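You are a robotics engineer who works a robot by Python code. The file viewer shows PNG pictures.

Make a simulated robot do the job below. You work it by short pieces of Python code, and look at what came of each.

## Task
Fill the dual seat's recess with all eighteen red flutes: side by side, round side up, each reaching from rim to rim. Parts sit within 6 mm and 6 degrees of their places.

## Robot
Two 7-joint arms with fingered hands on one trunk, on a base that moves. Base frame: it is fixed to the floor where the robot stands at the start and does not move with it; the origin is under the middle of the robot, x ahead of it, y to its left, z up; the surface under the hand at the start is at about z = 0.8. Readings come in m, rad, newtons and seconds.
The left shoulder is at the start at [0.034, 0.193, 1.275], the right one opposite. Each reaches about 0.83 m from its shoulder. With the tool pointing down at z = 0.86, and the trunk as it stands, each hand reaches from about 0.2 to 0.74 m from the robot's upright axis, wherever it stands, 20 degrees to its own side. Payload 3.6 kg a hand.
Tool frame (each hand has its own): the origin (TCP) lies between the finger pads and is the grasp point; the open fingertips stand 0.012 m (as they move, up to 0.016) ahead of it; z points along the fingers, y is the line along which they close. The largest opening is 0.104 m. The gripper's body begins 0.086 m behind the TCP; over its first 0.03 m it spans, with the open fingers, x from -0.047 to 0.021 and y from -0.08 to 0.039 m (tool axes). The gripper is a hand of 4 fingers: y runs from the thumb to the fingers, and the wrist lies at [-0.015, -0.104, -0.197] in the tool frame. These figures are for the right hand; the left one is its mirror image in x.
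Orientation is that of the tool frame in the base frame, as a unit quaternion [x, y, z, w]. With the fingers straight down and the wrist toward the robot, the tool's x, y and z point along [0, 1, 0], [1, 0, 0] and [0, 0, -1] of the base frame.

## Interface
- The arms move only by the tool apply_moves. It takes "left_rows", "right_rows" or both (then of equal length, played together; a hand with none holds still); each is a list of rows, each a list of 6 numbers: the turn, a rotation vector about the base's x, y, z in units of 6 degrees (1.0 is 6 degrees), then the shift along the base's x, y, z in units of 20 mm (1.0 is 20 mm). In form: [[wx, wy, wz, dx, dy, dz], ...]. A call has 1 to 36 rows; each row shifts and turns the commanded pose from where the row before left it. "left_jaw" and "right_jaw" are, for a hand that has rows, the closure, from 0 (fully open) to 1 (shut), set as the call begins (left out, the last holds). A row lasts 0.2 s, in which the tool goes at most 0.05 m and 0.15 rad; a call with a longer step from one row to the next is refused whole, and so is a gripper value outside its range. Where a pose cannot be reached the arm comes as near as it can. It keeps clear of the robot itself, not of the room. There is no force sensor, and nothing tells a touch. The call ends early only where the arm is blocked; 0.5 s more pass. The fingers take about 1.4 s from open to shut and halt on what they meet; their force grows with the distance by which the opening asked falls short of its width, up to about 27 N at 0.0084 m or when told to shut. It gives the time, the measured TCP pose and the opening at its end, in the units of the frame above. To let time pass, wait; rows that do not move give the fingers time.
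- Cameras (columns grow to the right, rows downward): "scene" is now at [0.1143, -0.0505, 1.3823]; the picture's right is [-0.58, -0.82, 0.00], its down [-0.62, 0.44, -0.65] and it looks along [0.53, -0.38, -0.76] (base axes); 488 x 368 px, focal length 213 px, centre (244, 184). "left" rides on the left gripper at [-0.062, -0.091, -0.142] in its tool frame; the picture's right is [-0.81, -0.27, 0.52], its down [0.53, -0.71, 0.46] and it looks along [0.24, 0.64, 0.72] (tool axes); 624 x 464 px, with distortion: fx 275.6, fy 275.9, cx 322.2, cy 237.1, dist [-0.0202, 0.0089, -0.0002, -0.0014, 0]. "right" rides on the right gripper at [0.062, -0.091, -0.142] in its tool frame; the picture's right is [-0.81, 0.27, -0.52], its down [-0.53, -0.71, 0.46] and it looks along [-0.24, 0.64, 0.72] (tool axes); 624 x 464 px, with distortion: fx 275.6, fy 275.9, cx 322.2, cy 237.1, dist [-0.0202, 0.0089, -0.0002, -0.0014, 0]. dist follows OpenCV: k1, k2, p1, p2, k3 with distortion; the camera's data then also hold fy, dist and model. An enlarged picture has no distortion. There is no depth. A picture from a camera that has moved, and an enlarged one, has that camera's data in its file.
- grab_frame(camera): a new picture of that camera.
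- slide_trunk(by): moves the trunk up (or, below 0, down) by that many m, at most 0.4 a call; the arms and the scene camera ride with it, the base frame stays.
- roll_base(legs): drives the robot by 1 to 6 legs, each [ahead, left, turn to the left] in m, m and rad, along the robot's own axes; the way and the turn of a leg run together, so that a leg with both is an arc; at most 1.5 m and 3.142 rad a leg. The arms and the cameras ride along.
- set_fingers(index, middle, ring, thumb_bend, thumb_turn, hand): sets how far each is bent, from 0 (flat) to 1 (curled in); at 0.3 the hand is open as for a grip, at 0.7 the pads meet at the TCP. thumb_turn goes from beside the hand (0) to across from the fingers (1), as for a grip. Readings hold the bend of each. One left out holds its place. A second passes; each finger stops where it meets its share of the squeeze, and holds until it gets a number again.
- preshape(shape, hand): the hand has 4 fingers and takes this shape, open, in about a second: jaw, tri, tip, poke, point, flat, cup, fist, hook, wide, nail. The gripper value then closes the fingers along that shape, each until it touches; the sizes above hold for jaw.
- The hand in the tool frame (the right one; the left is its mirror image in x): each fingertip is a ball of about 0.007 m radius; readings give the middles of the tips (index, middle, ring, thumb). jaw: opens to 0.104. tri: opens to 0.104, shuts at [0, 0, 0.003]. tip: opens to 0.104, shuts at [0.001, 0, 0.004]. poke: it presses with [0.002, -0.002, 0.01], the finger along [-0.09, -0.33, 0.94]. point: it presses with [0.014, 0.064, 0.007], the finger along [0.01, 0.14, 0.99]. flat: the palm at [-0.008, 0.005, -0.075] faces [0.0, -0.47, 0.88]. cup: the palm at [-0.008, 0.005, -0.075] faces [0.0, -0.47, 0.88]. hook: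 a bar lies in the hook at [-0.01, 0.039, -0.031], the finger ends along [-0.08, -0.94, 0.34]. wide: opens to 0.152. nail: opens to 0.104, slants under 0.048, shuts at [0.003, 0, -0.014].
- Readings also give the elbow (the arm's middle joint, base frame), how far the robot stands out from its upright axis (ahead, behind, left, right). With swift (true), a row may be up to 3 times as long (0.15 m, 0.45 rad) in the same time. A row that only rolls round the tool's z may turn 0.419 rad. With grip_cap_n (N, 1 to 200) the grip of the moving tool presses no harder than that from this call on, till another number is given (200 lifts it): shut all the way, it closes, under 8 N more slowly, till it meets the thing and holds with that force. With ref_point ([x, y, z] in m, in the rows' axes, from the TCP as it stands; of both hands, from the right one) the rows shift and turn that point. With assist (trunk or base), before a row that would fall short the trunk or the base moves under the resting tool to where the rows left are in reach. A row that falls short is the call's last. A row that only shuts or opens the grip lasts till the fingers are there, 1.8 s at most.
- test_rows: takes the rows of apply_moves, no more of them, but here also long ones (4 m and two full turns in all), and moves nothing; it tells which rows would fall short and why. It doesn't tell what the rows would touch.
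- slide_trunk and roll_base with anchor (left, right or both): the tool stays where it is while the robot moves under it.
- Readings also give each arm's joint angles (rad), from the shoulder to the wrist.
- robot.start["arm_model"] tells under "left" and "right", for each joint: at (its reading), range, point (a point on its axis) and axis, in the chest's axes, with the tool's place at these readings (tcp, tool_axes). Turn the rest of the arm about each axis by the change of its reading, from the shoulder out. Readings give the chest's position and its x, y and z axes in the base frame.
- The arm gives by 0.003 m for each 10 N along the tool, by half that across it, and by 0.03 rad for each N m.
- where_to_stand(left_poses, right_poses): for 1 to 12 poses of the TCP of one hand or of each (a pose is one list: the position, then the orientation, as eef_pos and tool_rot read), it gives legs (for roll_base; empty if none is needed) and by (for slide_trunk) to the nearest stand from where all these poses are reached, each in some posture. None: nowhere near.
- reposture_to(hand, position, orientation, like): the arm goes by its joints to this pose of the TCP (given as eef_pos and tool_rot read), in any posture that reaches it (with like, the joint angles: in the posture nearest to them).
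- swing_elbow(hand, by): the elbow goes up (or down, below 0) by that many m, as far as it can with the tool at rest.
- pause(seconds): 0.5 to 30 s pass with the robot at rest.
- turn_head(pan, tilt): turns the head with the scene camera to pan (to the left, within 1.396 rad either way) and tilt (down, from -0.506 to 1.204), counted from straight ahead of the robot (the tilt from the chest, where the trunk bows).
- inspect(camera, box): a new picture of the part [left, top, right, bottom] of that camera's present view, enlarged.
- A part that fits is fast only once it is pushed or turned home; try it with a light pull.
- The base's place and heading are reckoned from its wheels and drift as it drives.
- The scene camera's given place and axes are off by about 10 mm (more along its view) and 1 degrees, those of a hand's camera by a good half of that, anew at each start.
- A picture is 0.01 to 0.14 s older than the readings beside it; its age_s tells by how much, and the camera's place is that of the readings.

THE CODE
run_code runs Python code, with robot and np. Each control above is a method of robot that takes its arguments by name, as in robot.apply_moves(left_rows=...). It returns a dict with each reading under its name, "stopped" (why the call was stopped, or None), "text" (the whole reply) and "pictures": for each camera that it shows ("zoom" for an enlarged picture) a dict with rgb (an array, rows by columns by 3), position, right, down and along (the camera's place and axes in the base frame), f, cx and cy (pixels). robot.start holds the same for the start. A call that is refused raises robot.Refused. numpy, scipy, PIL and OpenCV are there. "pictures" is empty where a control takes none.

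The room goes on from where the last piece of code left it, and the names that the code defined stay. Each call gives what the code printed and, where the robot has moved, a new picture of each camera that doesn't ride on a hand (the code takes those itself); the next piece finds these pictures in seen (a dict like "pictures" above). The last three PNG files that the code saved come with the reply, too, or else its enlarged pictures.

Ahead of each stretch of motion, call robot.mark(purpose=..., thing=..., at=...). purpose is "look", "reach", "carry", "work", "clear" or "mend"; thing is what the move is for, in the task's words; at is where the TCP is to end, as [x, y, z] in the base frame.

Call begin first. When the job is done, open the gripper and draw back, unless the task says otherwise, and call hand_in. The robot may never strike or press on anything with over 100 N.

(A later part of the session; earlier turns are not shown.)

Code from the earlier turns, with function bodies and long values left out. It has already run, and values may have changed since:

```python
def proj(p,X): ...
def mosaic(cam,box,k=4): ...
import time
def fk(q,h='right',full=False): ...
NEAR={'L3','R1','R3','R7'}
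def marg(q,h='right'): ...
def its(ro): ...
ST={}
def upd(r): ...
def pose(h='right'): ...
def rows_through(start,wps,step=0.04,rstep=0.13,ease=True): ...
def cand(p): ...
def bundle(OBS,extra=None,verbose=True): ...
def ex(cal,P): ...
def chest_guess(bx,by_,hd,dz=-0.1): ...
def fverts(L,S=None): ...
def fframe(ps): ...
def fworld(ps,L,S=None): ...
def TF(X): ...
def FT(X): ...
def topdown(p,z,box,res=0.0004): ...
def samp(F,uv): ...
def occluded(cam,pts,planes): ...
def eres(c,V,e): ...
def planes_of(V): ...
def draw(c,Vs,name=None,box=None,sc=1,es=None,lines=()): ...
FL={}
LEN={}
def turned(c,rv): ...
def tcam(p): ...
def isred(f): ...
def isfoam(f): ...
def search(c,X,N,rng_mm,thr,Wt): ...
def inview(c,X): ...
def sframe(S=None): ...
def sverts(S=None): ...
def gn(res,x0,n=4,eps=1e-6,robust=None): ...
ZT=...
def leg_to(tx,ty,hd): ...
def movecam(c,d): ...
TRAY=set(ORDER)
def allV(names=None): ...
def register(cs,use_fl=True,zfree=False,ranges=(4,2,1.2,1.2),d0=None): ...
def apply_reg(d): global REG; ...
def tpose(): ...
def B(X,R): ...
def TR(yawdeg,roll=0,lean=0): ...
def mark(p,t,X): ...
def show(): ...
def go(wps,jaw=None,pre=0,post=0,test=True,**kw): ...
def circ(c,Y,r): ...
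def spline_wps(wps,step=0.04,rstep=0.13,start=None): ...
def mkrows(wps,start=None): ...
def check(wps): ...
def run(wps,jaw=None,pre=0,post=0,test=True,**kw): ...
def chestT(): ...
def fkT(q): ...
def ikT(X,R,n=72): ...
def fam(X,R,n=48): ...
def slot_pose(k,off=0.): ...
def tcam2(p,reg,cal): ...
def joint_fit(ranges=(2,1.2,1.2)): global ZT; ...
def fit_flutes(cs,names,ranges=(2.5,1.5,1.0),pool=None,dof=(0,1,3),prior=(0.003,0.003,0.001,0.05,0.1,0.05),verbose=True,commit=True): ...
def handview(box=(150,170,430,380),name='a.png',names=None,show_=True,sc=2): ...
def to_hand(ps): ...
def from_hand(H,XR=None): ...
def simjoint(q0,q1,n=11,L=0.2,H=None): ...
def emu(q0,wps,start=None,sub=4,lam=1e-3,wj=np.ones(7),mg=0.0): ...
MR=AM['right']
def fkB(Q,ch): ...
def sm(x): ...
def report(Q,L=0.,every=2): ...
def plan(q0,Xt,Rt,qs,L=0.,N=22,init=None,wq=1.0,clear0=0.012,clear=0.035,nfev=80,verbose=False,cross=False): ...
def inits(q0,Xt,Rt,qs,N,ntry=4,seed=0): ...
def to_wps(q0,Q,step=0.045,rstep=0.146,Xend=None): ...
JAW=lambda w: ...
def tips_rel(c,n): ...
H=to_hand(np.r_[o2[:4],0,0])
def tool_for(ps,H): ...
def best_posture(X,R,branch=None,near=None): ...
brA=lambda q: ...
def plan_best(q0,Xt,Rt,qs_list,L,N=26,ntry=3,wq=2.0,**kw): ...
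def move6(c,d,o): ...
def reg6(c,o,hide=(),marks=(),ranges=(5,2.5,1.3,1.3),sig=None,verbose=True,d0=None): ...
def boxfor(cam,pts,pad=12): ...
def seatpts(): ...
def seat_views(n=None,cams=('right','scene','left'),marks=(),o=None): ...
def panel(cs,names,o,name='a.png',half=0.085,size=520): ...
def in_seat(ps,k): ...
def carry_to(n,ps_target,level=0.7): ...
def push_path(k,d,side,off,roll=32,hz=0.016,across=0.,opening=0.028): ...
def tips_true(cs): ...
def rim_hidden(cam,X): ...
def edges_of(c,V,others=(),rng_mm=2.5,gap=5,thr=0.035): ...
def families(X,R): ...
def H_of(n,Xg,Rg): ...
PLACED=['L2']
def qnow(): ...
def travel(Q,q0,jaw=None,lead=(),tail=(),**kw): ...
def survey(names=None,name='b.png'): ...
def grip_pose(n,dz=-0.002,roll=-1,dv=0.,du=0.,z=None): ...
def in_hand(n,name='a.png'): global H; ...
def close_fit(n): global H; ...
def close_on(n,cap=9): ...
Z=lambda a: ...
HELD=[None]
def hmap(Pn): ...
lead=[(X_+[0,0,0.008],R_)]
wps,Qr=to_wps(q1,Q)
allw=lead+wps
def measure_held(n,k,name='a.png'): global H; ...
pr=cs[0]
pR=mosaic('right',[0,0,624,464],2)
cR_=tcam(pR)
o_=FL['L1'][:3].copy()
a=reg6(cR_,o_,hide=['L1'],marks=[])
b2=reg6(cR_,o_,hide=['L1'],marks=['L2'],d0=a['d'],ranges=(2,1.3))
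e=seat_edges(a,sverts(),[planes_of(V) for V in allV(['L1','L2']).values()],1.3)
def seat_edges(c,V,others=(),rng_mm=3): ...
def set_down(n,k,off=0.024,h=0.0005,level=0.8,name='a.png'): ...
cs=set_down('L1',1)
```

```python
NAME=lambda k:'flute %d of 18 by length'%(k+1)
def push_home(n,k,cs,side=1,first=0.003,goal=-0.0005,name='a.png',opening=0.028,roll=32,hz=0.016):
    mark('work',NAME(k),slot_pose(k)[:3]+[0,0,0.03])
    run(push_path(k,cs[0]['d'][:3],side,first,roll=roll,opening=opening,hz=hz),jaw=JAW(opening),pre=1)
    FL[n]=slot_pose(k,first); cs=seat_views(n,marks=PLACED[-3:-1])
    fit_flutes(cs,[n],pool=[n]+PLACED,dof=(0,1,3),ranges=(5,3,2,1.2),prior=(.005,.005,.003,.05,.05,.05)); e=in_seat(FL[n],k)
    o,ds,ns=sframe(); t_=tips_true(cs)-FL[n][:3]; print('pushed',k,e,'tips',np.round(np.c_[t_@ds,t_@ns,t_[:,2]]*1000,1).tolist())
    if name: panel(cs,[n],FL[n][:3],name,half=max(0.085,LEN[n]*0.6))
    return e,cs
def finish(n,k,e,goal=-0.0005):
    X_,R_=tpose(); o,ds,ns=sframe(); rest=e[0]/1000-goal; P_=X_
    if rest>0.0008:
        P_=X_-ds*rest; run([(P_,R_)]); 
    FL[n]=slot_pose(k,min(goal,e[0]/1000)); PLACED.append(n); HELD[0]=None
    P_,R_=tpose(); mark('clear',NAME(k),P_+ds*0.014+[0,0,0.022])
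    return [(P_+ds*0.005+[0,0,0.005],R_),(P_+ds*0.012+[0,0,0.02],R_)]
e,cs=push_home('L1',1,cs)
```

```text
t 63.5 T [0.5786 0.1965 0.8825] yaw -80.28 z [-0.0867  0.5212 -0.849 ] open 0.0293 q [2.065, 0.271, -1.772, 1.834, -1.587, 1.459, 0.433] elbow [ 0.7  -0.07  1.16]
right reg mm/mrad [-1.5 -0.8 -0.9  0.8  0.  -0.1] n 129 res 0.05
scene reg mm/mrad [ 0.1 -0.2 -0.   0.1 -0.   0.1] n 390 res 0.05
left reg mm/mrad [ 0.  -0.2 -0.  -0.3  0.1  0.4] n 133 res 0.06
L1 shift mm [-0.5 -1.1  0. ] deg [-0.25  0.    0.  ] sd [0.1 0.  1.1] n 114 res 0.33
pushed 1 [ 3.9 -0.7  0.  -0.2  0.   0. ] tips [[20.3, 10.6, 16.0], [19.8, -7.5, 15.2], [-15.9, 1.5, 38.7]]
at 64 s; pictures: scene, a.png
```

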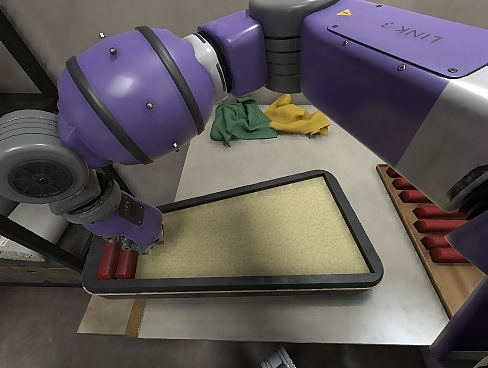

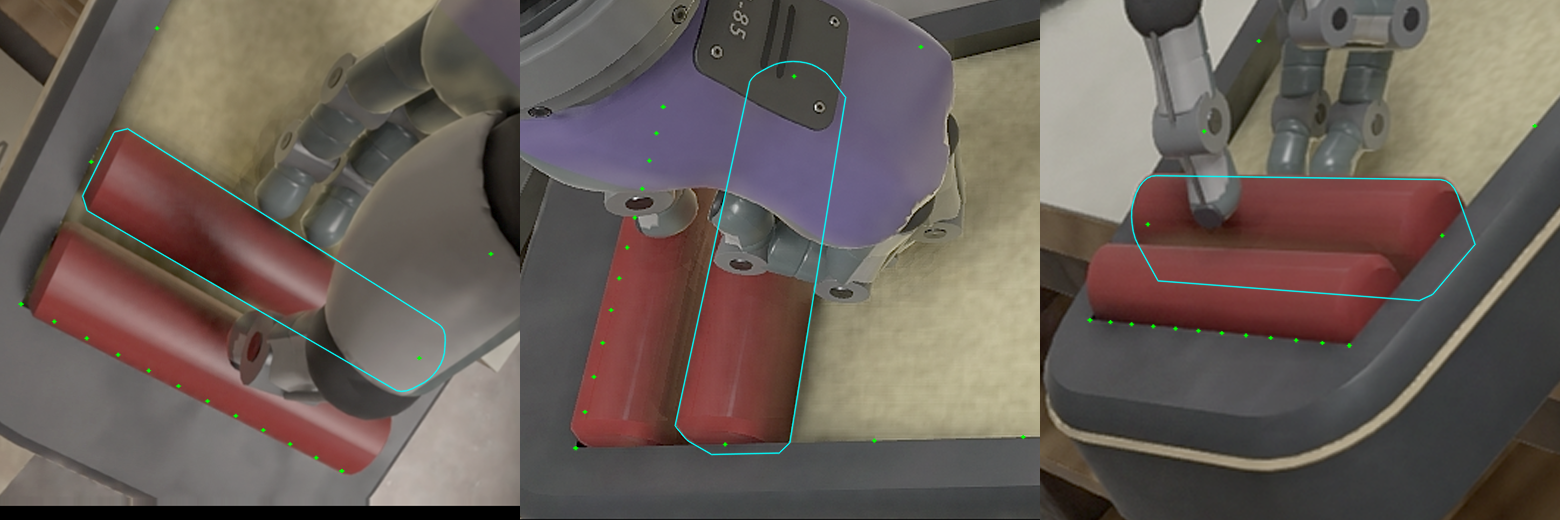

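```python
lead=finish('L1',1,e)
def families(X,R):
    s,d=ikT(X,R,90); F={}
    for q,e in s:
        if q[2]>0.6 or e[1]<-0.66 or e[2]<1.03: continue
        key=(int(np.sign(q[5])),int(np.round((q[4]+q[6]-1.5)/(2*np.pi))),int(np.sign(q[4])))
        sc=min(marg(q).min(),0.35)+0.3*min(abs(q[5]),0.5)-0.05*abs(q[0]-1.2)
        if key not in F or sc>F[key][0]: F[key]=(sc,q)
    return {k:v[1] for k,v in F.items()}
brN=lambda q:q[5]<0 and q[4]>0 and abs(q[6])<1.5
def inits2(q0,Xt,Rt,qs,N,ntry):
    """keep the guesses whose winding fits the end posture"""
    L_=inits(q0,Xt,Rt,qs,N,ntry); L_.sort(key=lambda a:(np.diff(np.r_[np.array(q0)[None],a],axis=0)**2).sum()); return L_[:ntry]
def plan_best(q0,Xt,Rt,qs,L,N=24,ntry=2,wq=1.0,**kw):
    out=[plan(q0,Xt,Rt,qs,L=L,N=N,cross=True,init=ini,wq=wq,**kw) for ini in inits2(q0,Xt,Rt,qs,N,ntry)]
    out.sort(key=lambda a:a[3]); return out[0]
def yaw_of(R): return np.degrees(np.arctan2(R[...,1,0],R[...,0,0]))-90
def choose(n,k,q_from,roll=-1,off=0.024,hov=0.026):
    Xg,Rg=grip_pose(n,roll=roll); Xh=Xg+[0,0,hov]; Xp_,Rp_=tool_for(slot_pose(k,off),H_of(n,Xg,Rg)); Xp_=Xp_+[0,0,0.035]
    qsP=best_posture(Xp_,Rp_,brN if n in NEAR else brA); print('place posture',qsP.round(2),round(marg(qsP).min(),2)); out=[]
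    for key,qs in families(Xh,Rg).items():
        if marg(qs).min()<0.06: print(key,'tight',qs.round(2)); continue
        HELD[0]=None; a=plan_best(q_from,Xh,Rg,qs,0,clear0=0.001,wq=0.3,clear=0.03)
        ql=emu(a[0][-1],[(Xg,Rg),(Xg+[0,0,0.034],Rg)],start=(Xh,Rg))[0]
        HELD[0]=n; b=plan_best(ql[1],Xp_,Rp_,qsP,LEN[n],clear0=-0.006,clear=0.028,wq=1.0); HELD[0]=None
        ra,rb=len(to_wps(q_from,a[0])[0]),len(to_wps(ql[1],b[0])[0]); turn=np.degrees(np.unwrap(np.radians(yaw_of(b[2]))))
        print(key,'cost',round(a[3],1),round(b[3],1),'rows',ra,rb,'turn',round(turn[-1]-turn[0]),'pick',ql[0].round(2),'m',round(marg(ql[0]).min(),2),'place',b[0][-1].round(2))
        out.append((a[3]+b[3],key,qs,a[0],b[0]))
    out.sort(key=lambda a:a[0]); return out
q_after=emu(qnow(),lead,start=tpose())[0][-1]
t0=time.time(); CH=choose('R4',2,q_after); print(time.time()-t0)
report(CH[0][3],0,3); report(CH[0][4],LEN['R4'],3)
```

```text
t 64.1 T [0.578 0.202 0.882] yaw -80.28 z [-0.0867  0.5212 -0.849 ] open 0.0293 q [2.065, 0.26, -1.77, 1.819, -1.585, 1.461, 0.428] elbow [ 0.7  -0.07  1.16]
place posture [ 2.32 -0.08 -2.1   1.49 -1.06  1.71  0.25] 0.3
(1, 0, 1) cost 11.7 14.9 rows 36 42 turn 275 pick [ 0.45  1.61 -2.47  1.13  1.84  1.37  0.92] m 0.1 place [ 2.33 -0.08 -2.11  1.49 -1.05  1.7   0.24]
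(-1, -1, -1) cost 9.2 8.8 rows 25 25 turn -72 pick [ 0.56  1.62 -2.56  1.13 -1.31 -1.36 -2.22] m 0.01 place [ 2.14  0.   -1.88  1.49 -1.26  1.9   0.34]
(1, 0, -1) cost 9.8 9.6 rows 36 35 turn 266 pick [ 2.02  2.47 -2.17  1.14 -0.47  0.7   1.79] m 0.1 place [ 2.14 -0.   -1.89  1.49 -1.25  1.89  0.33]
(-1, 0, 1) cost 15.4 14.3 rows 42 42 turn 270 pick [ 2.12  2.52 -2.08  1.13  2.44 -0.76 -1.23] m 0.05 place [ 2.31 -0.08 -2.1   1.49 -1.06  1.71  0.25]
42.0412700176239
0 [0.599 0.156 0.906] yaw -75 z [-0.13  0.47 -0.87] clr 0.031 q [ 2.12  0.4  -1.76  1.94 -1.53  1.52  0.31] el [ 0.72 -0.11  1.18]
3 [0.665 0.031 0.916] yaw -61 z [-0.22  0.34 -0.91] clr 0.041 q [ 2.2   0.81 -1.83  2.16 -1.58  1.62 -0.13] el [ 0.73 -0.23  1.19]
6 [ 0.729 -0.102  0.917] yaw -47 z [-0.21  0.24 -0.95] clr 0.041 q [ 2.28  1.29 -1.92  2.31 -1.84  1.66 -0.68] el [ 0.68 -0.37  1.18]
9 [ 0.774 -0.231  0.905] yaw -33 z [-0.08  0.13 -0.99] clr 0.029 q [ 2.26  1.77 -1.96  2.37 -2.25  1.53 -1.28] el [ 0.57 -0.47  1.15]
12 [ 0.772 -0.349  0.879] yaw -14 z [ 0.11  0.06 -0.99] clr 0.053 q [ 2.1   2.25 -1.99  2.33 -2.59  0.92 -1.8 ] el [ 0.42 -0.51  1.15]
15 [ 0.745 -0.451  0.883] yaw 0 z [ 0.02  0.03 -1.  ] clr 0.035 q [ 1.49  2.34 -1.78  2.06 -2.1   0.22 -2.32] el [ 0.42 -0.5   1.27]
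18 [ 0.723 -0.542  0.883] yaw -2 z [-0.26 -0.18 -0.95] clr 0.035 q [ 0.43  2.28 -1.46  1.84 -1.81 -0.16 -2.2 ] el [ 0.58 -0.4   1.35]
21 [ 0.669 -0.639  0.865] yaw -3 z [-0.22  0.02 -0.98] clr 0.017 q [ 0.34  2.   -1.87  1.37 -1.94 -0.85 -1.93] el [ 0.59 -0.44  1.27]
23 [ 0.61  -0.694  0.849] yaw 0 z [ 0.02 -0.   -1.  ] clr 0.001 q [ 0.56  1.71 -2.51  1.18 -1.4  -1.34 -2.22] el [ 0.58 -0.47  1.19]
0 [ 0.631 -0.662  0.864] yaw -8 z [ 0.1  -0.04 -0.99] clr 0.001 q [ 0.55  1.93 -2.24  1.5  -1.4  -1.13 -2.38] el [ 0.57 -0.46  1.25]
3 [ 0.7   -0.577  0.89 ] yaw -24 z [-0.07 -0.08 -0.99] clr 0.022 q [ 0.37  2.28 -1.64  1.92 -1.05 -0.46 -2.57] el [ 0.58 -0.4   1.35]
6 [ 0.741 -0.506  0.903] yaw -17 z [-0.07  0.07 -1.  ] clr 0.038 q [ 1.01  2.33 -1.62  1.94 -1.68  0.05 -2.26] el [ 0.48 -0.46  1.34]
9 [ 0.773 -0.424  0.895] yaw -13 z [ 0.21  0.05 -0.98] clr 0.028 q [ 2.    2.41 -1.92  2.21 -2.55  0.62 -1.92] el [ 0.37 -0.51  1.17]
12 [ 0.794 -0.315  0.9  ] yaw -33 z [ 0.13  0.03 -0.99] clr 0.047 q [ 2.28  2.02 -2.05  2.38 -2.59  1.42 -1.41] el [ 0.5  -0.5   1.13]
15 [ 0.766 -0.191  0.923] yaw -49 z [-0.06  0.12 -0.99] clr 0.031 q [ 2.4   1.5  -2.05  2.35 -2.07  1.78 -0.84] el [ 0.63 -0.43  1.17]
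18 [ 0.705 -0.061  0.928] yaw -61 z [-0.13  0.14 -0.98] clr 0.041 q [ 2.32  0.96 -1.96  2.23 -1.63  1.8  -0.24] el [ 0.72 -0.28  1.21]
21 [0.634 0.069 0.917] yaw -73 z [-0.08  0.06 -0.99] clr 0.023 q [ 2.21  0.39 -1.88  1.88 -1.35  1.83  0.19] el [ 0.71 -0.1   1.2 ]
23 [0.583 0.154 0.903] yaw -80 z [ 0.   -0.02 -1.  ] clr 0.012 q [ 2.14  0.   -1.88  1.49 -1.26  1.9   0.34] el [0.66 0.   1.18]
at 64 s; pictures: scene
```

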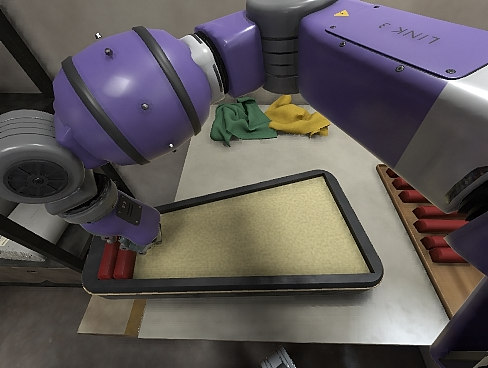

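```python
def choose(n,k,q_from,roll=-1,off=0.024,hov=0.026,keys=None,dv=0.):
    Xg,Rg=grip_pose(n,roll=roll); Xh=Xg+[dv,0,hov]; Xp_,Rp_=tool_for(slot_pose(k,off),H_of(n,Xg,Rg)); Xp_=Xp_+[0,0,0.035]
    qsP=best_posture(Xp_,Rp_,brN if n in NEAR else brA); print('place posture',qsP.round(2),round(marg(qsP).min(),2)); out=[]
    for key,qg in families(Xg,Rg).items():
        if keys and key not in keys: continue
        if marg(qg).min()<0.06: print(key,'tight',qg.round(2)); continue
        qs=emu(qg,[(Xh,Rg)],start=(Xg,Rg))[0][0]
        HELD[0]=None; a=plan_best(q_from,Xh,Rg,qs,0,clear0=0.001,wq=1.0,clear=0.03)
        ql=emu(a[0][-1],[(Xg,Rg),(Xg+[0,0,0.034],Rg)],start=(Xh,Rg))[0]
        HELD[0]=n; b=plan_best(ql[1],Xp_,Rp_,qsP,LEN[n],clear0=-0.006,clear=0.028,wq=1.5); HELD[0]=None
        ra,rb=len(to_wps(q_from,a[0])[0]),len(to_wps(ql[1],b[0])[0]); turn=np.degrees(np.unwrap(np.radians(yaw_of(b[2]))))
        print(key,'cost',round(a[3],1),round(b[3],1),'rows',ra,rb,'turn',round(turn[-1]-turn[0]),'pick',ql[0].round(2),'m',round(marg(ql[0]).min(),2),'place',b[0][-1].round(2))
        out.append((a[3]+b[3],key,qs,a[0],b[0]))
    out.sort(key=lambda a:a[0]); return out
CH=choose('R4',2,q_after,keys=[(-1,-1,-1)]); report(CH[0][3],0,3)
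wps,Qr=to_wps(q_after,CH[0][3]); Qe,err=emu(qnow(),lead+wps,start=tpose()); print(err.max(),Qe[-1].round(2),check(lead+wps))
```

```text
place posture [ 2.32 -0.08 -2.1   1.49 -1.06  1.71  0.25] 0.3
(-1, -1, -1) cost 9.2 9.7 rows 26 26 turn -75 pick [ 0.51  1.61 -2.52  1.13 -1.31 -1.36 -2.22] m 0.05 place [ 2.17 -0.01 -1.91  1.49 -1.23  1.87  0.32]
0 [0.599 0.154 0.906] yaw -75 z [-0.14  0.47 -0.87] clr 0.031 q [ 2.12  0.41 -1.76  1.95 -1.53  1.52  0.3 ] el [ 0.72 -0.11  1.18]
3 [0.668 0.025 0.917] yaw -60 z [-0.23  0.35 -0.91] clr 0.041 q [ 2.2   0.84 -1.83  2.18 -1.59  1.61 -0.17] el [ 0.73 -0.24  1.19]
6 [ 0.733 -0.112  0.917] yaw -45 z [-0.21  0.24 -0.95] clr 0.041 q [ 2.28  1.34 -1.92  2.32 -1.87  1.65 -0.75] el [ 0.67 -0.39  1.18]
9 [ 0.777 -0.244  0.903] yaw -30 z [-0.06  0.13 -0.99] clr 0.03 q [ 2.24  1.83 -1.95  2.37 -2.29  1.47 -1.37] el [ 0.55 -0.48  1.15]
12 [ 0.771 -0.361  0.881] yaw -10 z [ 0.13  0.06 -0.99] clr 0.053 q [ 2.07  2.3  -1.98  2.3  -2.56  0.8  -1.9 ] el [ 0.41 -0.51  1.15]
15 [ 0.746 -0.459  0.885] yaw 1 z [-0.    0.01 -1.  ] clr 0.037 q [ 1.36  2.32 -1.73  2.03 -2.01  0.15 -2.37] el [ 0.44 -0.49  1.29]
18 [ 0.724 -0.548  0.883] yaw -1 z [-0.27 -0.18 -0.95] clr 0.035 q [ 0.34  2.28 -1.45  1.8  -1.88 -0.24 -2.1 ] el [ 0.59 -0.39  1.34]
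21 [ 0.67  -0.643  0.865] yaw -2 z [-0.22  0.04 -0.97] clr 0.017 q [ 0.32  1.97 -1.88  1.32 -1.94 -0.9  -1.9 ] el [ 0.59 -0.44  1.26]
23 [ 0.61  -0.694  0.849] yaw 0 z [ 0.02 -0.   -1.  ] clr 0.001 q [ 0.51  1.7  -2.48  1.18 -1.38 -1.36 -2.22] el [ 0.58 -0.47  1.19]
0.14863955921961514 [ 1.33  2.08 -2.57  1.18 -2.11 -0.89 -2.13] every row is in reach
at 64 s; pictures: scene
```

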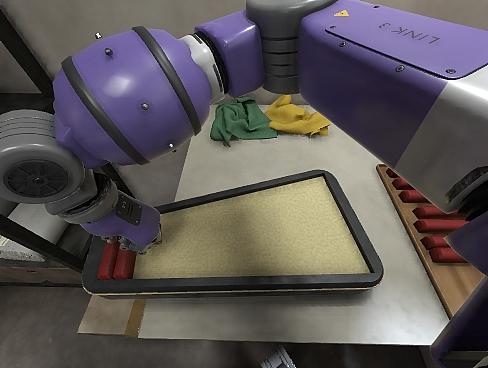

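```python
def plan(q0,Xt,Rt,qs,L=0.,N=22,init=None,wq=1.0,clear0=0.012,clear=0.035,nfev=80,verbose=False,cross=True,ws=6.,mgw=4.):
    ch=chestT(); cp,cR=ch; q0=np.array(q0,float); rg=MR['range']; s=np.arange(1,N+1)/N
    Q0=q0+(np.array(qs)-q0)*s[:,None] if init is None else init
    tool=np.array([[L/2,0,0.026],[-L/2,0,0.026],[0,0,0.026]]) if L else np.array([[0,0.022,0.012],[0,-0.022,0.012],[0,0,0.012]])
    body=np.array([[0.062,-0.091,-0.142],[0,-0.05,-0.06],[-0.015,-0.104,-0.197],[-0.01,0.03,-0.07]]); brad=np.array([0.04,0.025,0.06,0.025])
    cl=clear0+(clear-clear0)*np.minimum(1,np.minimum(s,1-s)*5)
    def res(x):
        Q=np.r_[q0[None],x.reshape(N,7)]; X,R,pts,axs=fkB(Q,ch); dQ=np.diff(Q,axis=0); Qm=(Q[1:]+Q[:-1])/2
        Xm,Rm,pm,am=fkB(Qm,ch); J=np.concatenate([np.cross(am,Xm[:,None]-pm),0.3*am],2)
        nv=np.stack([(-1)**i*np.linalg.det(np.delete(J,i,1)) for i in range(7)],1); nv/=np.sqrt((nv**2).sum(1,keepdims=True)+1e-10)
        dX=np.diff(X,axis=0); dR=np.diff(R,axis=0).reshape(N,9)
        T=X[1:,None]+np.einsum('nij,kj->nki',R[1:],tool); Bd=X[1:,None]+np.einsum('nij,kj->nki',R[1:],body)
        al=np.concatenate([T,Bd,pts[1:,3:4]],1); loc=(al-cp)@cR
        dist=np.sqrt((loc[...,0]/1.0)**2+(loc[...,1]/1.5)**2+np.maximum(0,loc[...,2]-0.2)**2)
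        need=np.r_[[0.22]*3,[0.17]*4,0.17]
        mg=np.minimum(Q[1:]-rg[:,0],rg[:,1]-Q[1:]); k=(N/22)**.5
        sing=np.c_[0.7-np.hypot(np.sin(Qm[:,5]),np.cos(Qm[:,4])),0.45-np.hypot(np.cos(Qm[:,1]),np.cos(Qm[:,2]))]
        rows=[0.6*k*dQ,10*k*dX,1.5*k*dR,25*k*(nv*dQ).sum(1,keepdims=True),mgw/k*np.maximum(0,0.2-mg),30*np.maximum(0,0.05-mg),
              60*np.maximum(0,hmap(T)+cl[:,None]-T[...,2]),60*np.maximum(0,hmap(Bd)+brad-Bd[...,2]),20*np.maximum(0,need-dist),30*np.maximum(0,-0.72-al[...,1]),
              1.2/k*R[1:,2,0:1],0.45/k*(R[1:,2,1:2]),3*np.maximum(0,0.85+R[1:,2,2:3]),3*np.maximum(0,0.45-Q[1:,3:4]),ws*np.maximum(0,sing),
              20*np.diff(np.r_[0.5*dX[:1],dX],axis=0),1.5*np.diff(np.r_[dQ[:1],dQ],axis=0)]
        return np.r_[np.concatenate(rows,1).ravel(),300*(X[-1]-Xt),40*(R[-1]-Rt).ravel(),wq*(Q[-1]-qs)]
    x=Q0.ravel().copy(); r0=res(x); m=(len(r0)-19)//N; lam=30.0
    for it_ in range(nfev):
        Jm=np.zeros((len(r0),7*N))
        for ph in range(3):
            for j in range(7):
                dx=np.zeros((N,7)); dx[ph::3,j]=1e-5; dr=(res(x+dx.ravel())-r0)/1e-5
                for k in range(ph,N,3):
                    Jm[k*m:min(k+3,N)*m,7*k+j]=dr[k*m:min(k+3,N)*m]
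                    if k==N-1: Jm[N*m:,7*k+j]=dr[N*m:]
        A=Jm.T@Jm; b=Jm.T@r0
        for _ in range(10):
            xn=x-np.linalg.solve(A+lam*np.eye(len(x)),b); rn=res(xn)
            if rn@rn<r0@r0: break
            lam*=4
        else: break
        imp=r0@r0-rn@rn; x,r0=xn,rn; lam=max(lam/3,1e-3)
        if imp<3e-5*(r0@r0): break
    Q=x.reshape(N,7); X,R,pts,_=fkB(Q,ch)
    return Q,X,R,r0@r0
def nullv(q):
    x,R,pts,axs=fk(q,full=True); return np.linalg.svd(np.r_[np.cross(axs,x-pts).T,0.3*axs.T])[2][-1]
def robust(q0,wps,start,amp=(-0.15,-0.07,0,0.07,0.15)):
    n=nullv(q0); n*=np.sign(n[0]); out=[]
    for a in amp:
        Qe,err=emu(np.clip(q0+a*n,MR['range'][:,0],MR['range'][:,1]),wps,start=start); out.append((a,round(float(err.max()),3),Qe[-1].round(2).tolist()))
    for o in out: print('   ',o)
    return max(o[1] for o in out)
CH=choose('R4',2,q_after,keys=[(-1,-1,-1),(1,0,-1)]); report(CH[0][3],0,2)
wps,Qr=to_wps(q_after,CH[0][3]); robust(qnow(),lead+wps,tpose()); print(check(lead+wps))
```

```text
place posture [ 2.32 -0.08 -2.1   1.49 -1.06  1.71  0.25] 0.3
(-1, -1, -1) cost 15.4 19.4 rows 31 32 turn -76 pick [ 0.53  1.61 -2.53  1.13 -1.31 -1.36 -2.22] m 0.04 place [ 2.21 -0.03 -1.97  1.49 -1.18  1.82  0.3 ]
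(1, 0, -1) cost 10.4 10.0 rows 37 36 turn 266 pick [ 1.91  2.4  -2.28  1.13 -0.16  0.67  1.61] m 0.16 place [ 2.21 -0.02 -1.96  1.49 -1.18  1.83  0.31]
0 [0.59  0.158 0.904] yaw -87 z [-0.04  0.42 -0.91] clr 0.029 q [ 2.12  0.33 -1.75  1.87 -1.44  1.57  0.52] el [ 0.71 -0.08  1.18]
2 [0.612 0.084 0.91 ] yaw -104 z [ 0.01  0.21 -0.98] clr 0.034 q [ 2.14  0.44 -1.79  1.88 -1.25  1.69  0.68] el [ 0.72 -0.12  1.18]
4 [0.634 0.007 0.916] yaw -123 z [-0.01  0.03 -1.  ] clr 0.039 q [ 2.15  0.64 -1.84  1.89 -1.09  1.75  0.83] el [ 0.73 -0.18  1.18]
6 [ 0.654 -0.069  0.92 ] yaw -145 z [-0.11 -0.06 -0.99] clr 0.043 q [ 2.15  0.9  -1.89  1.88 -0.97  1.77  0.94] el [ 0.72 -0.26  1.18]
8 [ 0.67  -0.143  0.92 ] yaw -168 z [-0.26 -0.06 -0.96] clr 0.044 q [ 2.14  1.18 -1.93  1.8  -0.85  1.8   0.99] el [ 0.7  -0.34  1.17]
10 [ 0.68  -0.218  0.913] yaw -193 z [-0.39  0.08 -0.92] clr 0.038 q [ 2.1   1.44 -1.98  1.64 -0.72  1.82  0.97] el [ 0.65 -0.41  1.16]
12 [ 0.684 -0.295  0.897] yaw -219 z [-0.38  0.3  -0.88] clr 0.068 q [ 2.04  1.68 -2.04  1.44 -0.57  1.8   0.89] el [ 0.59 -0.46  1.15]
14 [ 0.681 -0.373  0.888] yaw -245 z [-0.22  0.42 -0.88] clr 0.055 q [ 2.01  1.9  -2.1   1.29 -0.44  1.73  0.88] el [ 0.53 -0.49  1.16]
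16 [ 0.673 -0.45   0.886] yaw 90 z [-0.04  0.41 -0.91] clr 0.039 q [ 1.99  2.1  -2.1   1.2  -0.35  1.61  0.97] el [ 0.47 -0.51  1.16]
18 [ 0.66  -0.525  0.883] yaw 65 z [ 0.07  0.29 -0.95] clr 0.036 q [ 1.94  2.26 -2.08  1.17 -0.29  1.41  1.12] el [ 0.42 -0.51  1.17]
20 [ 0.644 -0.596  0.871] yaw 39 z [ 0.07  0.15 -0.99] clr 0.023 q [ 1.89  2.35 -2.11  1.16 -0.24  1.15  1.31] el [ 0.39 -0.51  1.19]
22 [ 0.623 -0.662  0.856] yaw 14 z [ 0.02  0.04 -1.  ] clr 0.008 q [ 1.84  2.4  -2.18  1.16 -0.19  0.85  1.53] el [ 0.38 -0.51  1.2 ]
23 [ 0.61  -0.694  0.849] yaw 0 z [ 0.02  0.   -1.  ] clr 0.001 q [ 1.83  2.42 -2.21  1.18 -0.15  0.68  1.64] el [ 0.37 -0.51  1.2 ]
    (-0.15, 0.0, [1.73, 2.37, -2.29, 1.18, 0.1, 0.68, 1.49])
    (-0.07, 0.0, [1.78, 2.4, -2.25, 1.18, -0.02, 0.67, 1.56])
    (0, 0.0, [1.82, 2.42, -2.22, 1.18, -0.12, 0.68, 1.63])
    (0.07, 0.0, [1.86, 2.44, -2.19, 1.18, -0.23, 0.68, 1.69])
    (0.15, 0.0, [1.9, 2.46, -2.15, 1.18, -0.35, 0.7, 1.76])
Traceback (most recent call last):
  File "code64", line 52, in <module>
    wps,Qr=to_wps(q_after,CH[0][3]); robust(qnow(),lead+wps,tpose()); print(check(lead+wps))
                                                                            ~~~~~^^^^^^^^^^
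  File "code31", line 17, in check
    t=robot.test_rows(right_rows=mkrows(wps))['text']; return t.split('\nright fingertips')[0]
      ~~~~~~~~~~~~~~~^^^^^^^^^^^^^^^^^^^^^^^^
Refused: the rows must be a list of 1 to 36 entries
at 64 s; pictures: none, as the robot has not moved
```

```python
for ch in CH:
    print(ch[1]); wps,Qr=to_wps(q_after,ch[3]); robust(qnow(),lead+wps,tpose())
    Xg,Rg=grip_pose('R4'); ql=emu(ch[3][-1],[(Xg,Rg),(Xg+[0,0,0.034],Rg)],start=(Xg+[0,0,0.026],Rg))[0][1]
    wps,Qr=to_wps(ql,ch[4]); robust(ql,wps,(Xg+[0,0,0.034],Rg))
report(CH[1][3],0,2); report(CH[1][4],0.13,2)
```

```text
(1, 0, -1)
    (-0.15, 0.0, [1.73, 2.37, -2.29, 1.18, 0.1, 0.68, 1.49])
    (-0.07, 0.0, [1.78, 2.4, -2.25, 1.18, -0.02, 0.67, 1.56])
    (0, 0.0, [1.82, 2.42, -2.22, 1.18, -0.12, 0.68, 1.63])
    (0.07, 0.0, [1.86, 2.44, -2.19, 1.18, -0.23, 0.68, 1.69])
    (0.15, 0.0, [1.9, 2.46, -2.15, 1.18, -0.35, 0.7, 1.76])
    (-0.15, 0.0, [2.17, -0.01, -1.91, 1.49, -1.23, 1.87, 0.33])
    (-0.07, 0.0, [2.18, -0.02, -1.94, 1.49, -1.21, 1.85, 0.32])
    (0, 0.0, [2.2, -0.02, -1.95, 1.49, -1.19, 1.83, 0.31])
    (0.07, 0.0, [2.22, -0.03, -1.97, 1.49, -1.17, 1.82, 0.3])
    (0.15, 0.0, [2.23, -0.04, -2.0, 1.49, -1.15, 1.8, 0.3])
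(-1, -1, -1)
    (-0.15, 0.0, [0.66, 1.73, -2.57, 1.18, -1.44, -1.32, -2.23])
    (-0.07, 0.0, [0.58, 1.71, -2.52, 1.18, -1.41, -1.34, -2.22])
    (0, 0.0, [0.47, 1.69, -2.45, 1.18, -1.37, -1.36, -2.22])
    (0.07, 0.0, [0.39, 1.68, -2.39, 1.18, -1.35, -1.38, -2.22])
    (0.15, 0.0, [0.31, 1.67, -2.34, 1.18, -1.34, -1.39, -2.21])
    (-0.15, 0.0, [2.24, -0.04, -2.01, 1.49, -1.14, 1.79, 0.29])
    (-0.07, 0.0, [2.22, -0.03, -1.98, 1.49, -1.17, 1.81, 0.3])
    (0, 0.0, [2.2, -0.02, -1.96, 1.49, -1.19, 1.83, 0.31])
    (0.07, 0.0, [2.19, -0.02, -1.94, 1.49, -1.2, 1.85, 0.32])
    (0.15, 0.0, [2.17, -0.01, -1.92, 1.49, -1.22, 1.87, 0.32])
0 [0.563 0.169 0.94 ] yaw -78 z [-0.11  0.43 -0.9 ] clr 0.05 q [ 2.17  0.28 -1.69  1.91 -1.4   1.61  0.44] el [ 0.7  -0.07  1.2 ]
2 [0.54  0.114 1.019] yaw -65 z [-0.26  0.32 -0.91] clr 0.143 q [ 2.28  0.38 -1.54  2.05 -1.17  1.77  0.28] el [ 0.71 -0.1   1.23]
4 [0.556 0.046 1.07 ] yaw -41 z [-0.48  0.3  -0.83] clr 0.196 q [ 2.28  0.7  -1.32  2.25 -1.1   1.84 -0.2 ] el [ 0.73 -0.2   1.23]
6 [ 0.614 -0.034  1.079] yaw -22 z [-0.57  0.27 -0.78] clr 0.205 q [ 2.17  1.15 -1.15  2.34 -1.18  1.84 -0.89] el [ 0.7  -0.34  1.19]
8 [ 0.685 -0.129  1.054] yaw -15 z [-0.47  0.25 -0.84] clr 0.179 q [ 2.06  1.58 -1.15  2.34 -1.38  1.74 -1.49] el [ 0.62 -0.44  1.18]
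10 [ 0.744 -0.224  0.997] yaw -13 z [-0.26  0.18 -0.95] clr 0.121 q [ 1.97  1.91 -1.31  2.35 -1.73  1.46 -1.83] el [ 0.53 -0.49  1.18]
12 [ 0.776 -0.305  0.931] yaw -6 z [-0.01  0.04 -1.  ] clr 0.105 q [ 1.89  2.13 -1.62  2.36 -2.22  1.03 -1.95] el [ 0.47 -0.51  1.19]
14 [ 0.768 -0.38   0.895] yaw 7 z [ 0.16 -0.02 -0.99] clr 0.049 q [ 1.84  2.34 -1.86  2.24 -2.46  0.48 -2.21] el [ 0.4  -0.51  1.2 ]
16 [ 0.746 -0.454  0.887] yaw 19 z [ 0.04 -0.14 -0.99] clr 0.039 q [ 1.2   2.31 -1.68  2.03 -2.27  0.   -2.39] el [ 0.46 -0.48  1.31]
18 [ 0.727 -0.527  0.884] yaw 17 z [-0.27 -0.22 -0.94] clr 0.037 q [ 0.34  2.27 -1.43  1.76 -2.28 -0.37 -1.99] el [ 0.59 -0.39  1.34]
20 [ 0.697 -0.601  0.874] yaw 8 z [-0.4  -0.02 -0.92] clr 0.027 q [ 0.16  2.06 -1.58  1.34 -2.33 -0.82 -1.68] el [ 0.62 -0.41  1.28]
22 [ 0.643 -0.666  0.858] yaw 2 z [-0.18  0.1  -0.98] clr 0.01 q [ 0.45  1.82 -2.17  1.11 -1.84 -1.17 -1.94] el [ 0.58 -0.46  1.22]
23 [ 0.61  -0.694  0.849] yaw 0 z [ 0.02 -0.   -1.  ] clr 0.001 q [ 0.53  1.7  -2.49  1.18 -1.39 -1.35 -2.22] el [ 0.58 -0.47  1.19]
0 [ 0.629 -0.661  0.863] yaw -5 z [ 0.09 -0.   -1.  ] clr 0.001 q [ 0.53  1.89 -2.27  1.44 -1.44 -1.2  -2.34] el [ 0.57 -0.46  1.24]
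2 [ 0.674 -0.59   0.877] yaw -13 z [ 0.12 -0.04 -0.99] clr 0.015 q [ 0.48  2.14 -1.92  1.84 -1.26 -0.9  -2.57] el [ 0.57 -0.43  1.31]
4 [ 0.721 -0.516  0.89 ] yaw -21 z [ 0.07 -0.02 -1.  ] clr 0.027 q [ 0.38  2.3  -1.58  2.08 -0.9  -0.63 -2.74] el [ 0.58 -0.39  1.35]
6 [ 0.762 -0.438  0.902] yaw -28 z [-0.03  0.15 -0.99] clr 0.032 q [ 0.35  2.4  -1.29  2.1  -0.74 -0.3  -2.62] el [ 0.58 -0.37  1.37]
8 [ 0.796 -0.353  0.914] yaw -29 z [ 0.01  0.49 -0.87] clr 0.026 q [ 0.86  2.25 -1.34  2.05 -0.84 -0.   -2.57] el [ 0.52 -0.45  1.33]
10 [ 0.833 -0.249  0.909] yaw -13 z [ 0.08  0.76 -0.65] clr 0.027 q [ 1.85  2.03 -1.92  1.99 -0.93  0.09 -2.81] el [ 0.49 -0.5   1.18]
12 [ 0.853 -0.136  0.901] yaw 1 z [-0.38  0.64 -0.67] clr 0.024 q [ 2.07  1.62 -1.95  1.7  -0.93  0.59 -2.81] el [ 0.61 -0.45  1.16]
14 [ 0.842 -0.052  0.9  ] yaw -10 z [-0.51  0.32 -0.8 ] clr 0.047 q [ 2.24  1.23 -1.98  1.68 -1.48  1.05 -1.94] el [ 0.69 -0.36  1.18]
16 [0.796 0.011 0.911] yaw -30 z [-0.37  0.23 -0.9 ] clr 0.027 q [ 2.33  0.93 -2.03  1.83 -1.66  1.36 -1.11] el [ 0.72 -0.27  1.21]
18 [0.736 0.059 0.917] yaw -48 z [-0.21  0.18 -0.96] clr 0.03 q [ 2.34  0.63 -2.03  1.87 -1.59  1.57 -0.51] el [ 0.73 -0.18  1.23]
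20 [0.674 0.099 0.915] yaw -62 z [-0.09  0.1  -0.99] clr 0.027 q [ 2.3   0.35 -2.    1.78 -1.42  1.7  -0.1 ] el [ 0.71 -0.1   1.23]
22 [0.614 0.136 0.908] yaw -74 z [-0.03  0.02 -1.  ] clr 0.016 q [ 2.25  0.09 -1.98  1.6  -1.25  1.79  0.19] el [ 0.67 -0.02  1.21]
23 [0.583 0.154 0.903] yaw -80 z [ 0.   -0.02 -1.  ] clr 0.012 q [ 2.21 -0.03 -1.97  1.49 -1.18  1.82  0.3 ] el [0.65 0.01 1.2 ]
at 64 s; pictures: none, as the robot has not moved
```

```python
def mkrows(wps,start=None): return rows_through(start or pose(),[(*B(w[0],w[1]),*w[2:]) for w in wps],rstep=0.21,ease=False)
def run(wps,jaw=None,pre=0,post=0,test=True,**kw):
    rows=[[0.]*6]*pre+mkrows(wps)+[[0.]*6]*post
    if test:
        t=robot.test_rows(right_rows=rows)['text']
        if 'every row is in reach' not in t: raise RuntimeError(t)
    if max(np.linalg.norm(a[:3]) for a in rows)*np.radians(6)>0.1495: kw['swift']=True
    if jaw is not None: kw['right_jaw']=float(jaw)
    r=upd(robot.apply_moves(right_rows=rows,**kw)); show()
    err=np.linalg.norm(tpose()[0]-wps[-1][0])
    if err>0.005: print('OFF BY',err)
    return r
def travel(Q,q0,jaw=None,lead=(),**kw):
    for rs in (0.146,0.155,0.165,0.18,0.195):
        wps,Qr=to_wps(q0,Q,rstep=rs); wps=list(lead)+wps
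        if len(wps)<=36: break
    worst=0; n=nullv(qnow())
    for a in (-0.1,0,0.1):
        Qe,err=emu(np.clip(qnow()+a*n,MR['range'][:,0],MR['range'][:,1]),wps,start=tpose()); worst=max(worst,err.max())
        if a==0: qe=Qe[-1]
    print('rows',len(wps),'emu err',round(worst,4),'end',qe.round(2)); assert worst<0.012,'path not robust'
    return run(wps,jaw=jaw,**kw)
def look_tray(n,name='a.png'):
    nb=[m for m in TRAY if m!=n and m[0]==n[0] and abs(int(m[1])-int(n[1]))==1]
    p,c=handview(box=(70,140,450,425),show_=False)
    fit_flutes([c],[n]+nb,ranges=(5,3,1.5),pool=list(TRAY),verbose=False); o1=tips_rel(c,n); FL[n]=o1[:4].copy()
    for m in nb: print(m,'spacing',round(1000*float(FL[m][0]-FL[n][0]+np.tan(FL[m][3])*(FL[m][1]-FL[n][1])),1),'yaw',round(np.degrees(FL[m][3]),1))
    if name:
        X_,R_=tpose(); tips=np.array(ST['right_fingertips'])[[0,1,3]]@R_.T+X_
        draw(c,list(allV([n]+nb).values()),name,sc=1.6,lines=[circ(c,t,0.007) for t in tips])
    return o1[2]
mark('reach',NAME(2),grip_pose('R4')[0])
travel(CH[0][3],q_after,lead=lead)
survey(); zf=look_tray('R4')
```

```text
rows 35 emu err 0.0001 end [ 1.82  2.42 -2.22  1.18 -0.12  0.68  1.63]
t 71.5 T [ 0.6107 -0.6951  0.8493] yaw -0.11 z [ 0.0155  0.0016 -0.9999] open 0.0293 q [1.819, 2.423, -2.206, 1.183, -0.147, 0.681, 1.651] elbow [ 0.37 -0.51  1.2 ]
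seat check [ 0.2 -0.2  0.   0.2 -0.1  0.1] {0: [-0.1, -0.5, 0.5], 1: [0.2, -0.1, -0.4]}
R4 shift mm [-0.4 -0.   0.7] deg [0.02 0.   0.  ] sd [0.3 0.1 0.5 1.9] n 63 res 0.12
tips (along, across, over the round centre) mm [[-8.8, 22.7, 23.0], [9.3, 22.6, 22.1], [0.1, -20.0, 22.5]]
R3 spacing -39.8 yaw 180.0
R5 spacing 41.0 yaw 0.7
at 72 s; pictures: scene, b.png, a.png
```

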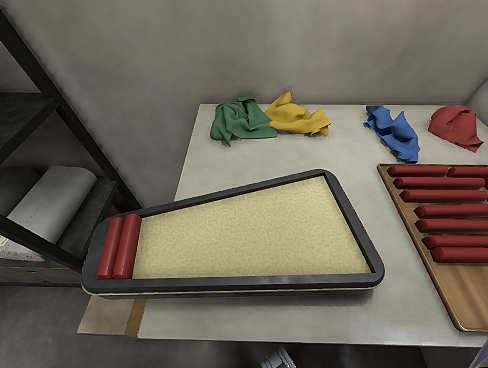

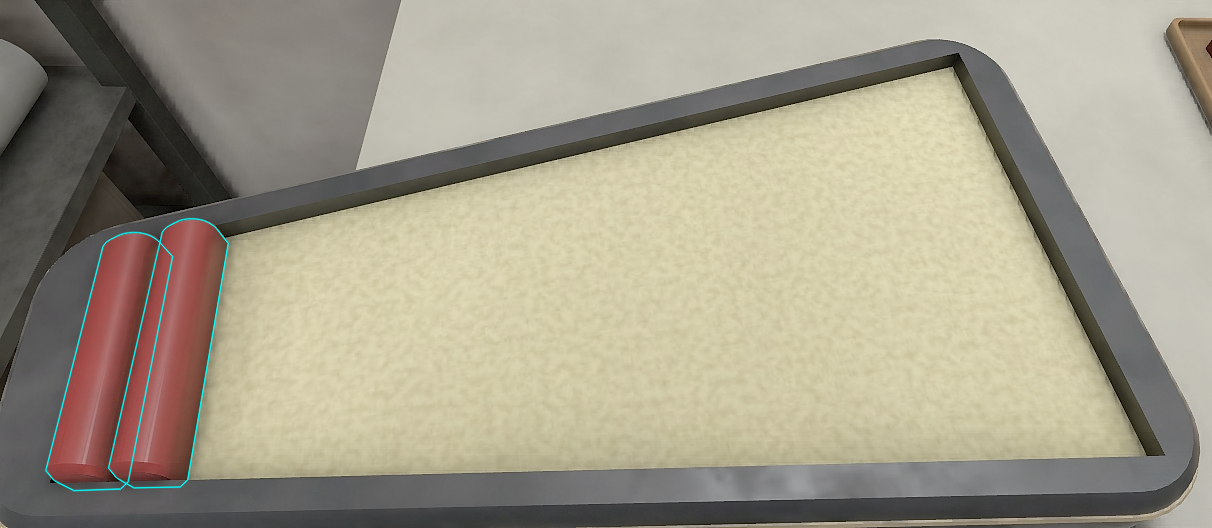

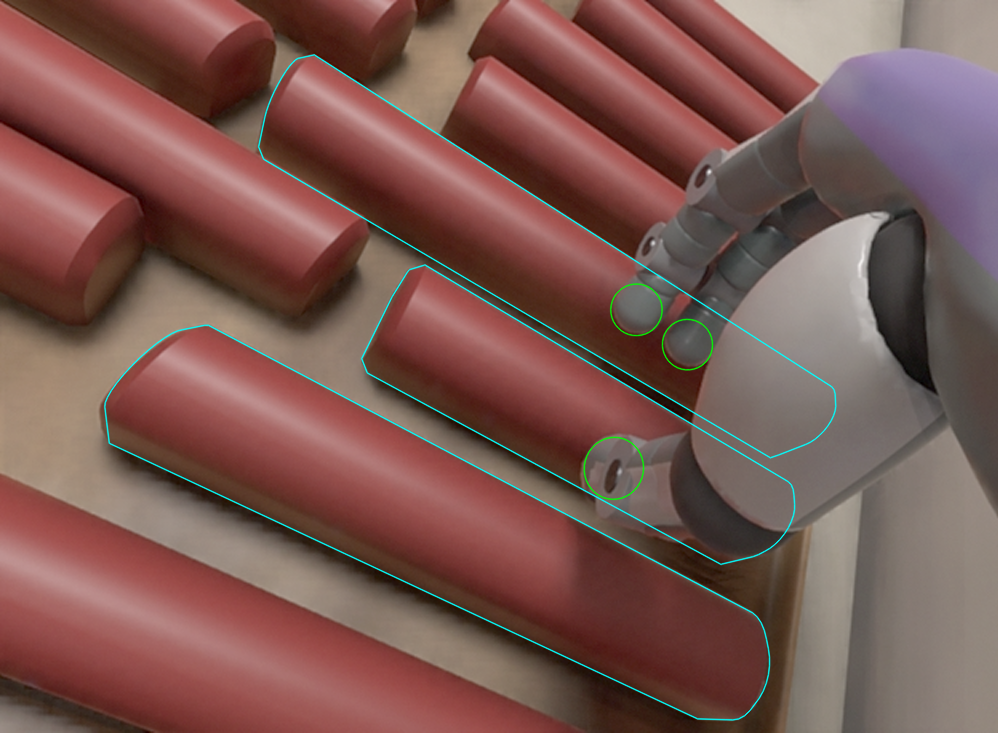

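```python
def descend(n,zf,dz=-0.0025,roll=-1,dv=0.,du=0.):
    X,R=grip_pose(n,dz=dz,roll=roll,z=0.5*(zf+ZT),dv=dv,du=du)
    run([(X+[0,0,0.018],R),(X+[0,0,0.011],R),(X+[0,0,0.005],R),(X,R)])
    p,c=handview(show_=False); fit_flutes([c],[n],ranges=(4,2),pool=list(TRAY),verbose=False); o1=tips_rel(c,n); FL[n]=o1[:4].copy()
    X_,R_=tpose(); return (X_+R_@[0,0,0.003])[2]-o1[2]-0.0154
def lift(n,k,h=0.034):
    HELD[0]=n; mark('carry',NAME(k),slot_pose(k)[:3]+[0,0,0.018]); X_,R_=tpose()
    run([(X_+[0,0,0.008],R_),(X_+[0,0,0.022],R_),(X_+[0,0,h],R_)]); in_hand(n,name='b.png')
def neighbours_update(n):
    nb=[m for m in TRAY if m!=n and m[0]==n[0] and abs(int(m[1])-int(n[1]))==1]
    p,c=handview(box=(70,140,450,425),show_=False)
    for m in nb:
        s=FL[m][0]-FL[n][0]; need=0.049 if s>0 else -0.046
        if abs(s)<abs(need): FL[m][0]=FL[n][0]+need
    fit_flutes([c],nb,ranges=(5,3,1.5),pool=list(TRAY)+[n],prior=(.005,.002,.001,.1,.1,.1))
def carry(n,k,init=None,off=0.024,hov=0.035):
    Xp_,Rp_=tool_for(slot_pose(k,off),H); Xp_=Xp_+[0,0,hov]; qsP=best_posture(Xp_,Rp_,brN if n in NEAR else brA); q0=qnow()
    out=[plan(q0,Xp_,Rp_,qsP,L=LEN[n],N=len(init),init=init,clear0=-0.006,clear=0.028,wq=1.5)] if init is not None else []
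    if not out: out=[plan_best(q0,Xp_,Rp_,qsP,LEN[n],clear0=-0.006,clear=0.028,wq=1.5)]
    print('carry cost',round(out[0][3],1)); travel(out[0][0],q0)
dz=descend('R4',zf,roll=-2,dv=0.0008); print(dz)
assert dz<-0.001
close_on('R4'); neighbours_update('R4'); lift('R4',2)
carry('R4',2,CH[0][4]); cs=measure_held('R4',2)
```

```text
t 73.4 T [ 0.607  -0.6947  0.8243] yaw 0.37 z [ 0.0322 -0.0023 -0.9995] open 0.0293 q [1.915, 2.421, -2.264, 1.143, -0.154, 0.675, 1.597] elbow [ 0.36 -0.51  1.18]
R4 shift mm [ 0.1 -0.  -0.2] deg [0.01 0.   0.  ] sd [0.1 0.1 0.3 2.7] n 64 res 0.23
tips (along, across, over the round centre) mm [[-8.3, 19.2, -1.5], [9.8, 19.4, -2.3], [1.1, -23.4, -2.6]]
-0.0016512576208056774
t 75.1 T [ 0.6076 -0.6947  0.8243] yaw 0.37 z [ 0.0322 -0.0023 -0.9995] open 0.0211 q [1.915, 2.419, -2.264, 1.14, -0.154, 0.675, 1.599] elbow [ 0.37 -0.51  1.18]
R4 shift mm [-0. -0.  0.] deg [0.03 0.   0.  ] sd [0.1 0.1 0.2 2. ] n 75 res 0.27
tips (along, across, over the round centre) mm [[-7.5, 16.6, -2.0], [9.1, 16.8, -1.7], [0.9, -18.9, -1.7]]
R3 shift mm [2.2 1.3 0. ] deg [-2.65  0.    0.  ] sd [0.  0.1 0.9] n 97 res 0.32
R5 shift mm [4.7 1.9 0. ] deg [3.21 0.   0.  ] sd [0.2 0.1 3.6] n 40 res 0.28
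t 76.2 T [ 0.6071 -0.694   0.8588] yaw 0.37 z [ 0.0311 -0.0039 -0.9995] open 0.0209 q [1.805, 2.443, -2.19, 1.201, -0.133, 0.689, 1.63] elbow [ 0.36 -0.5   1.21]
R4 shift mm [-0.2 -0.7 -2. ] deg [0.01 0.27 1.03] sd [ 0.2  0.1  0.3  4.8 14.9  8.4] n 78 res 0.2
in hand [-0.0003 -0.0005  0.0187] opening 0.0209
carry cost 10.2
rows 36 emu err 0.0001 end [ 2.24 -0.04 -1.99  1.48 -1.15  1.82  0.26]
t 83.9 T [0.5837 0.1527 0.9036] yaw -78.5 z [-0.013  -0.0331 -0.9994] open 0.0203 q [2.196, -0.017, -1.93, 1.487, -1.201, 1.871, 0.279] elbow [0.65 0.   1.19]
right reg mm/mrad [-2.  -0.8  0.6 -1.5 -0.2 -0.9] n 282 res 0.14
scene reg mm/mrad [ 0.  -0.2  0.   0.1 -0.1  0. ] n 379 res 0.04
left reg mm/mrad [-0.1 -0.4 -0.1 -0.4  0.2  0.6] n 138 res 0.06
R4 shift mm [-0.4  0.9  0.1] deg [ 1.33 -1.51 -0.41] sd [0.1 0.1 0.1 1.5 7.8 2. ] n 159 res 0.43
slot 2 [25.1 -2.9 34.1  1.4 -1.3 -0.3]
at 84 s; pictures: scene, b.png, a.png
```

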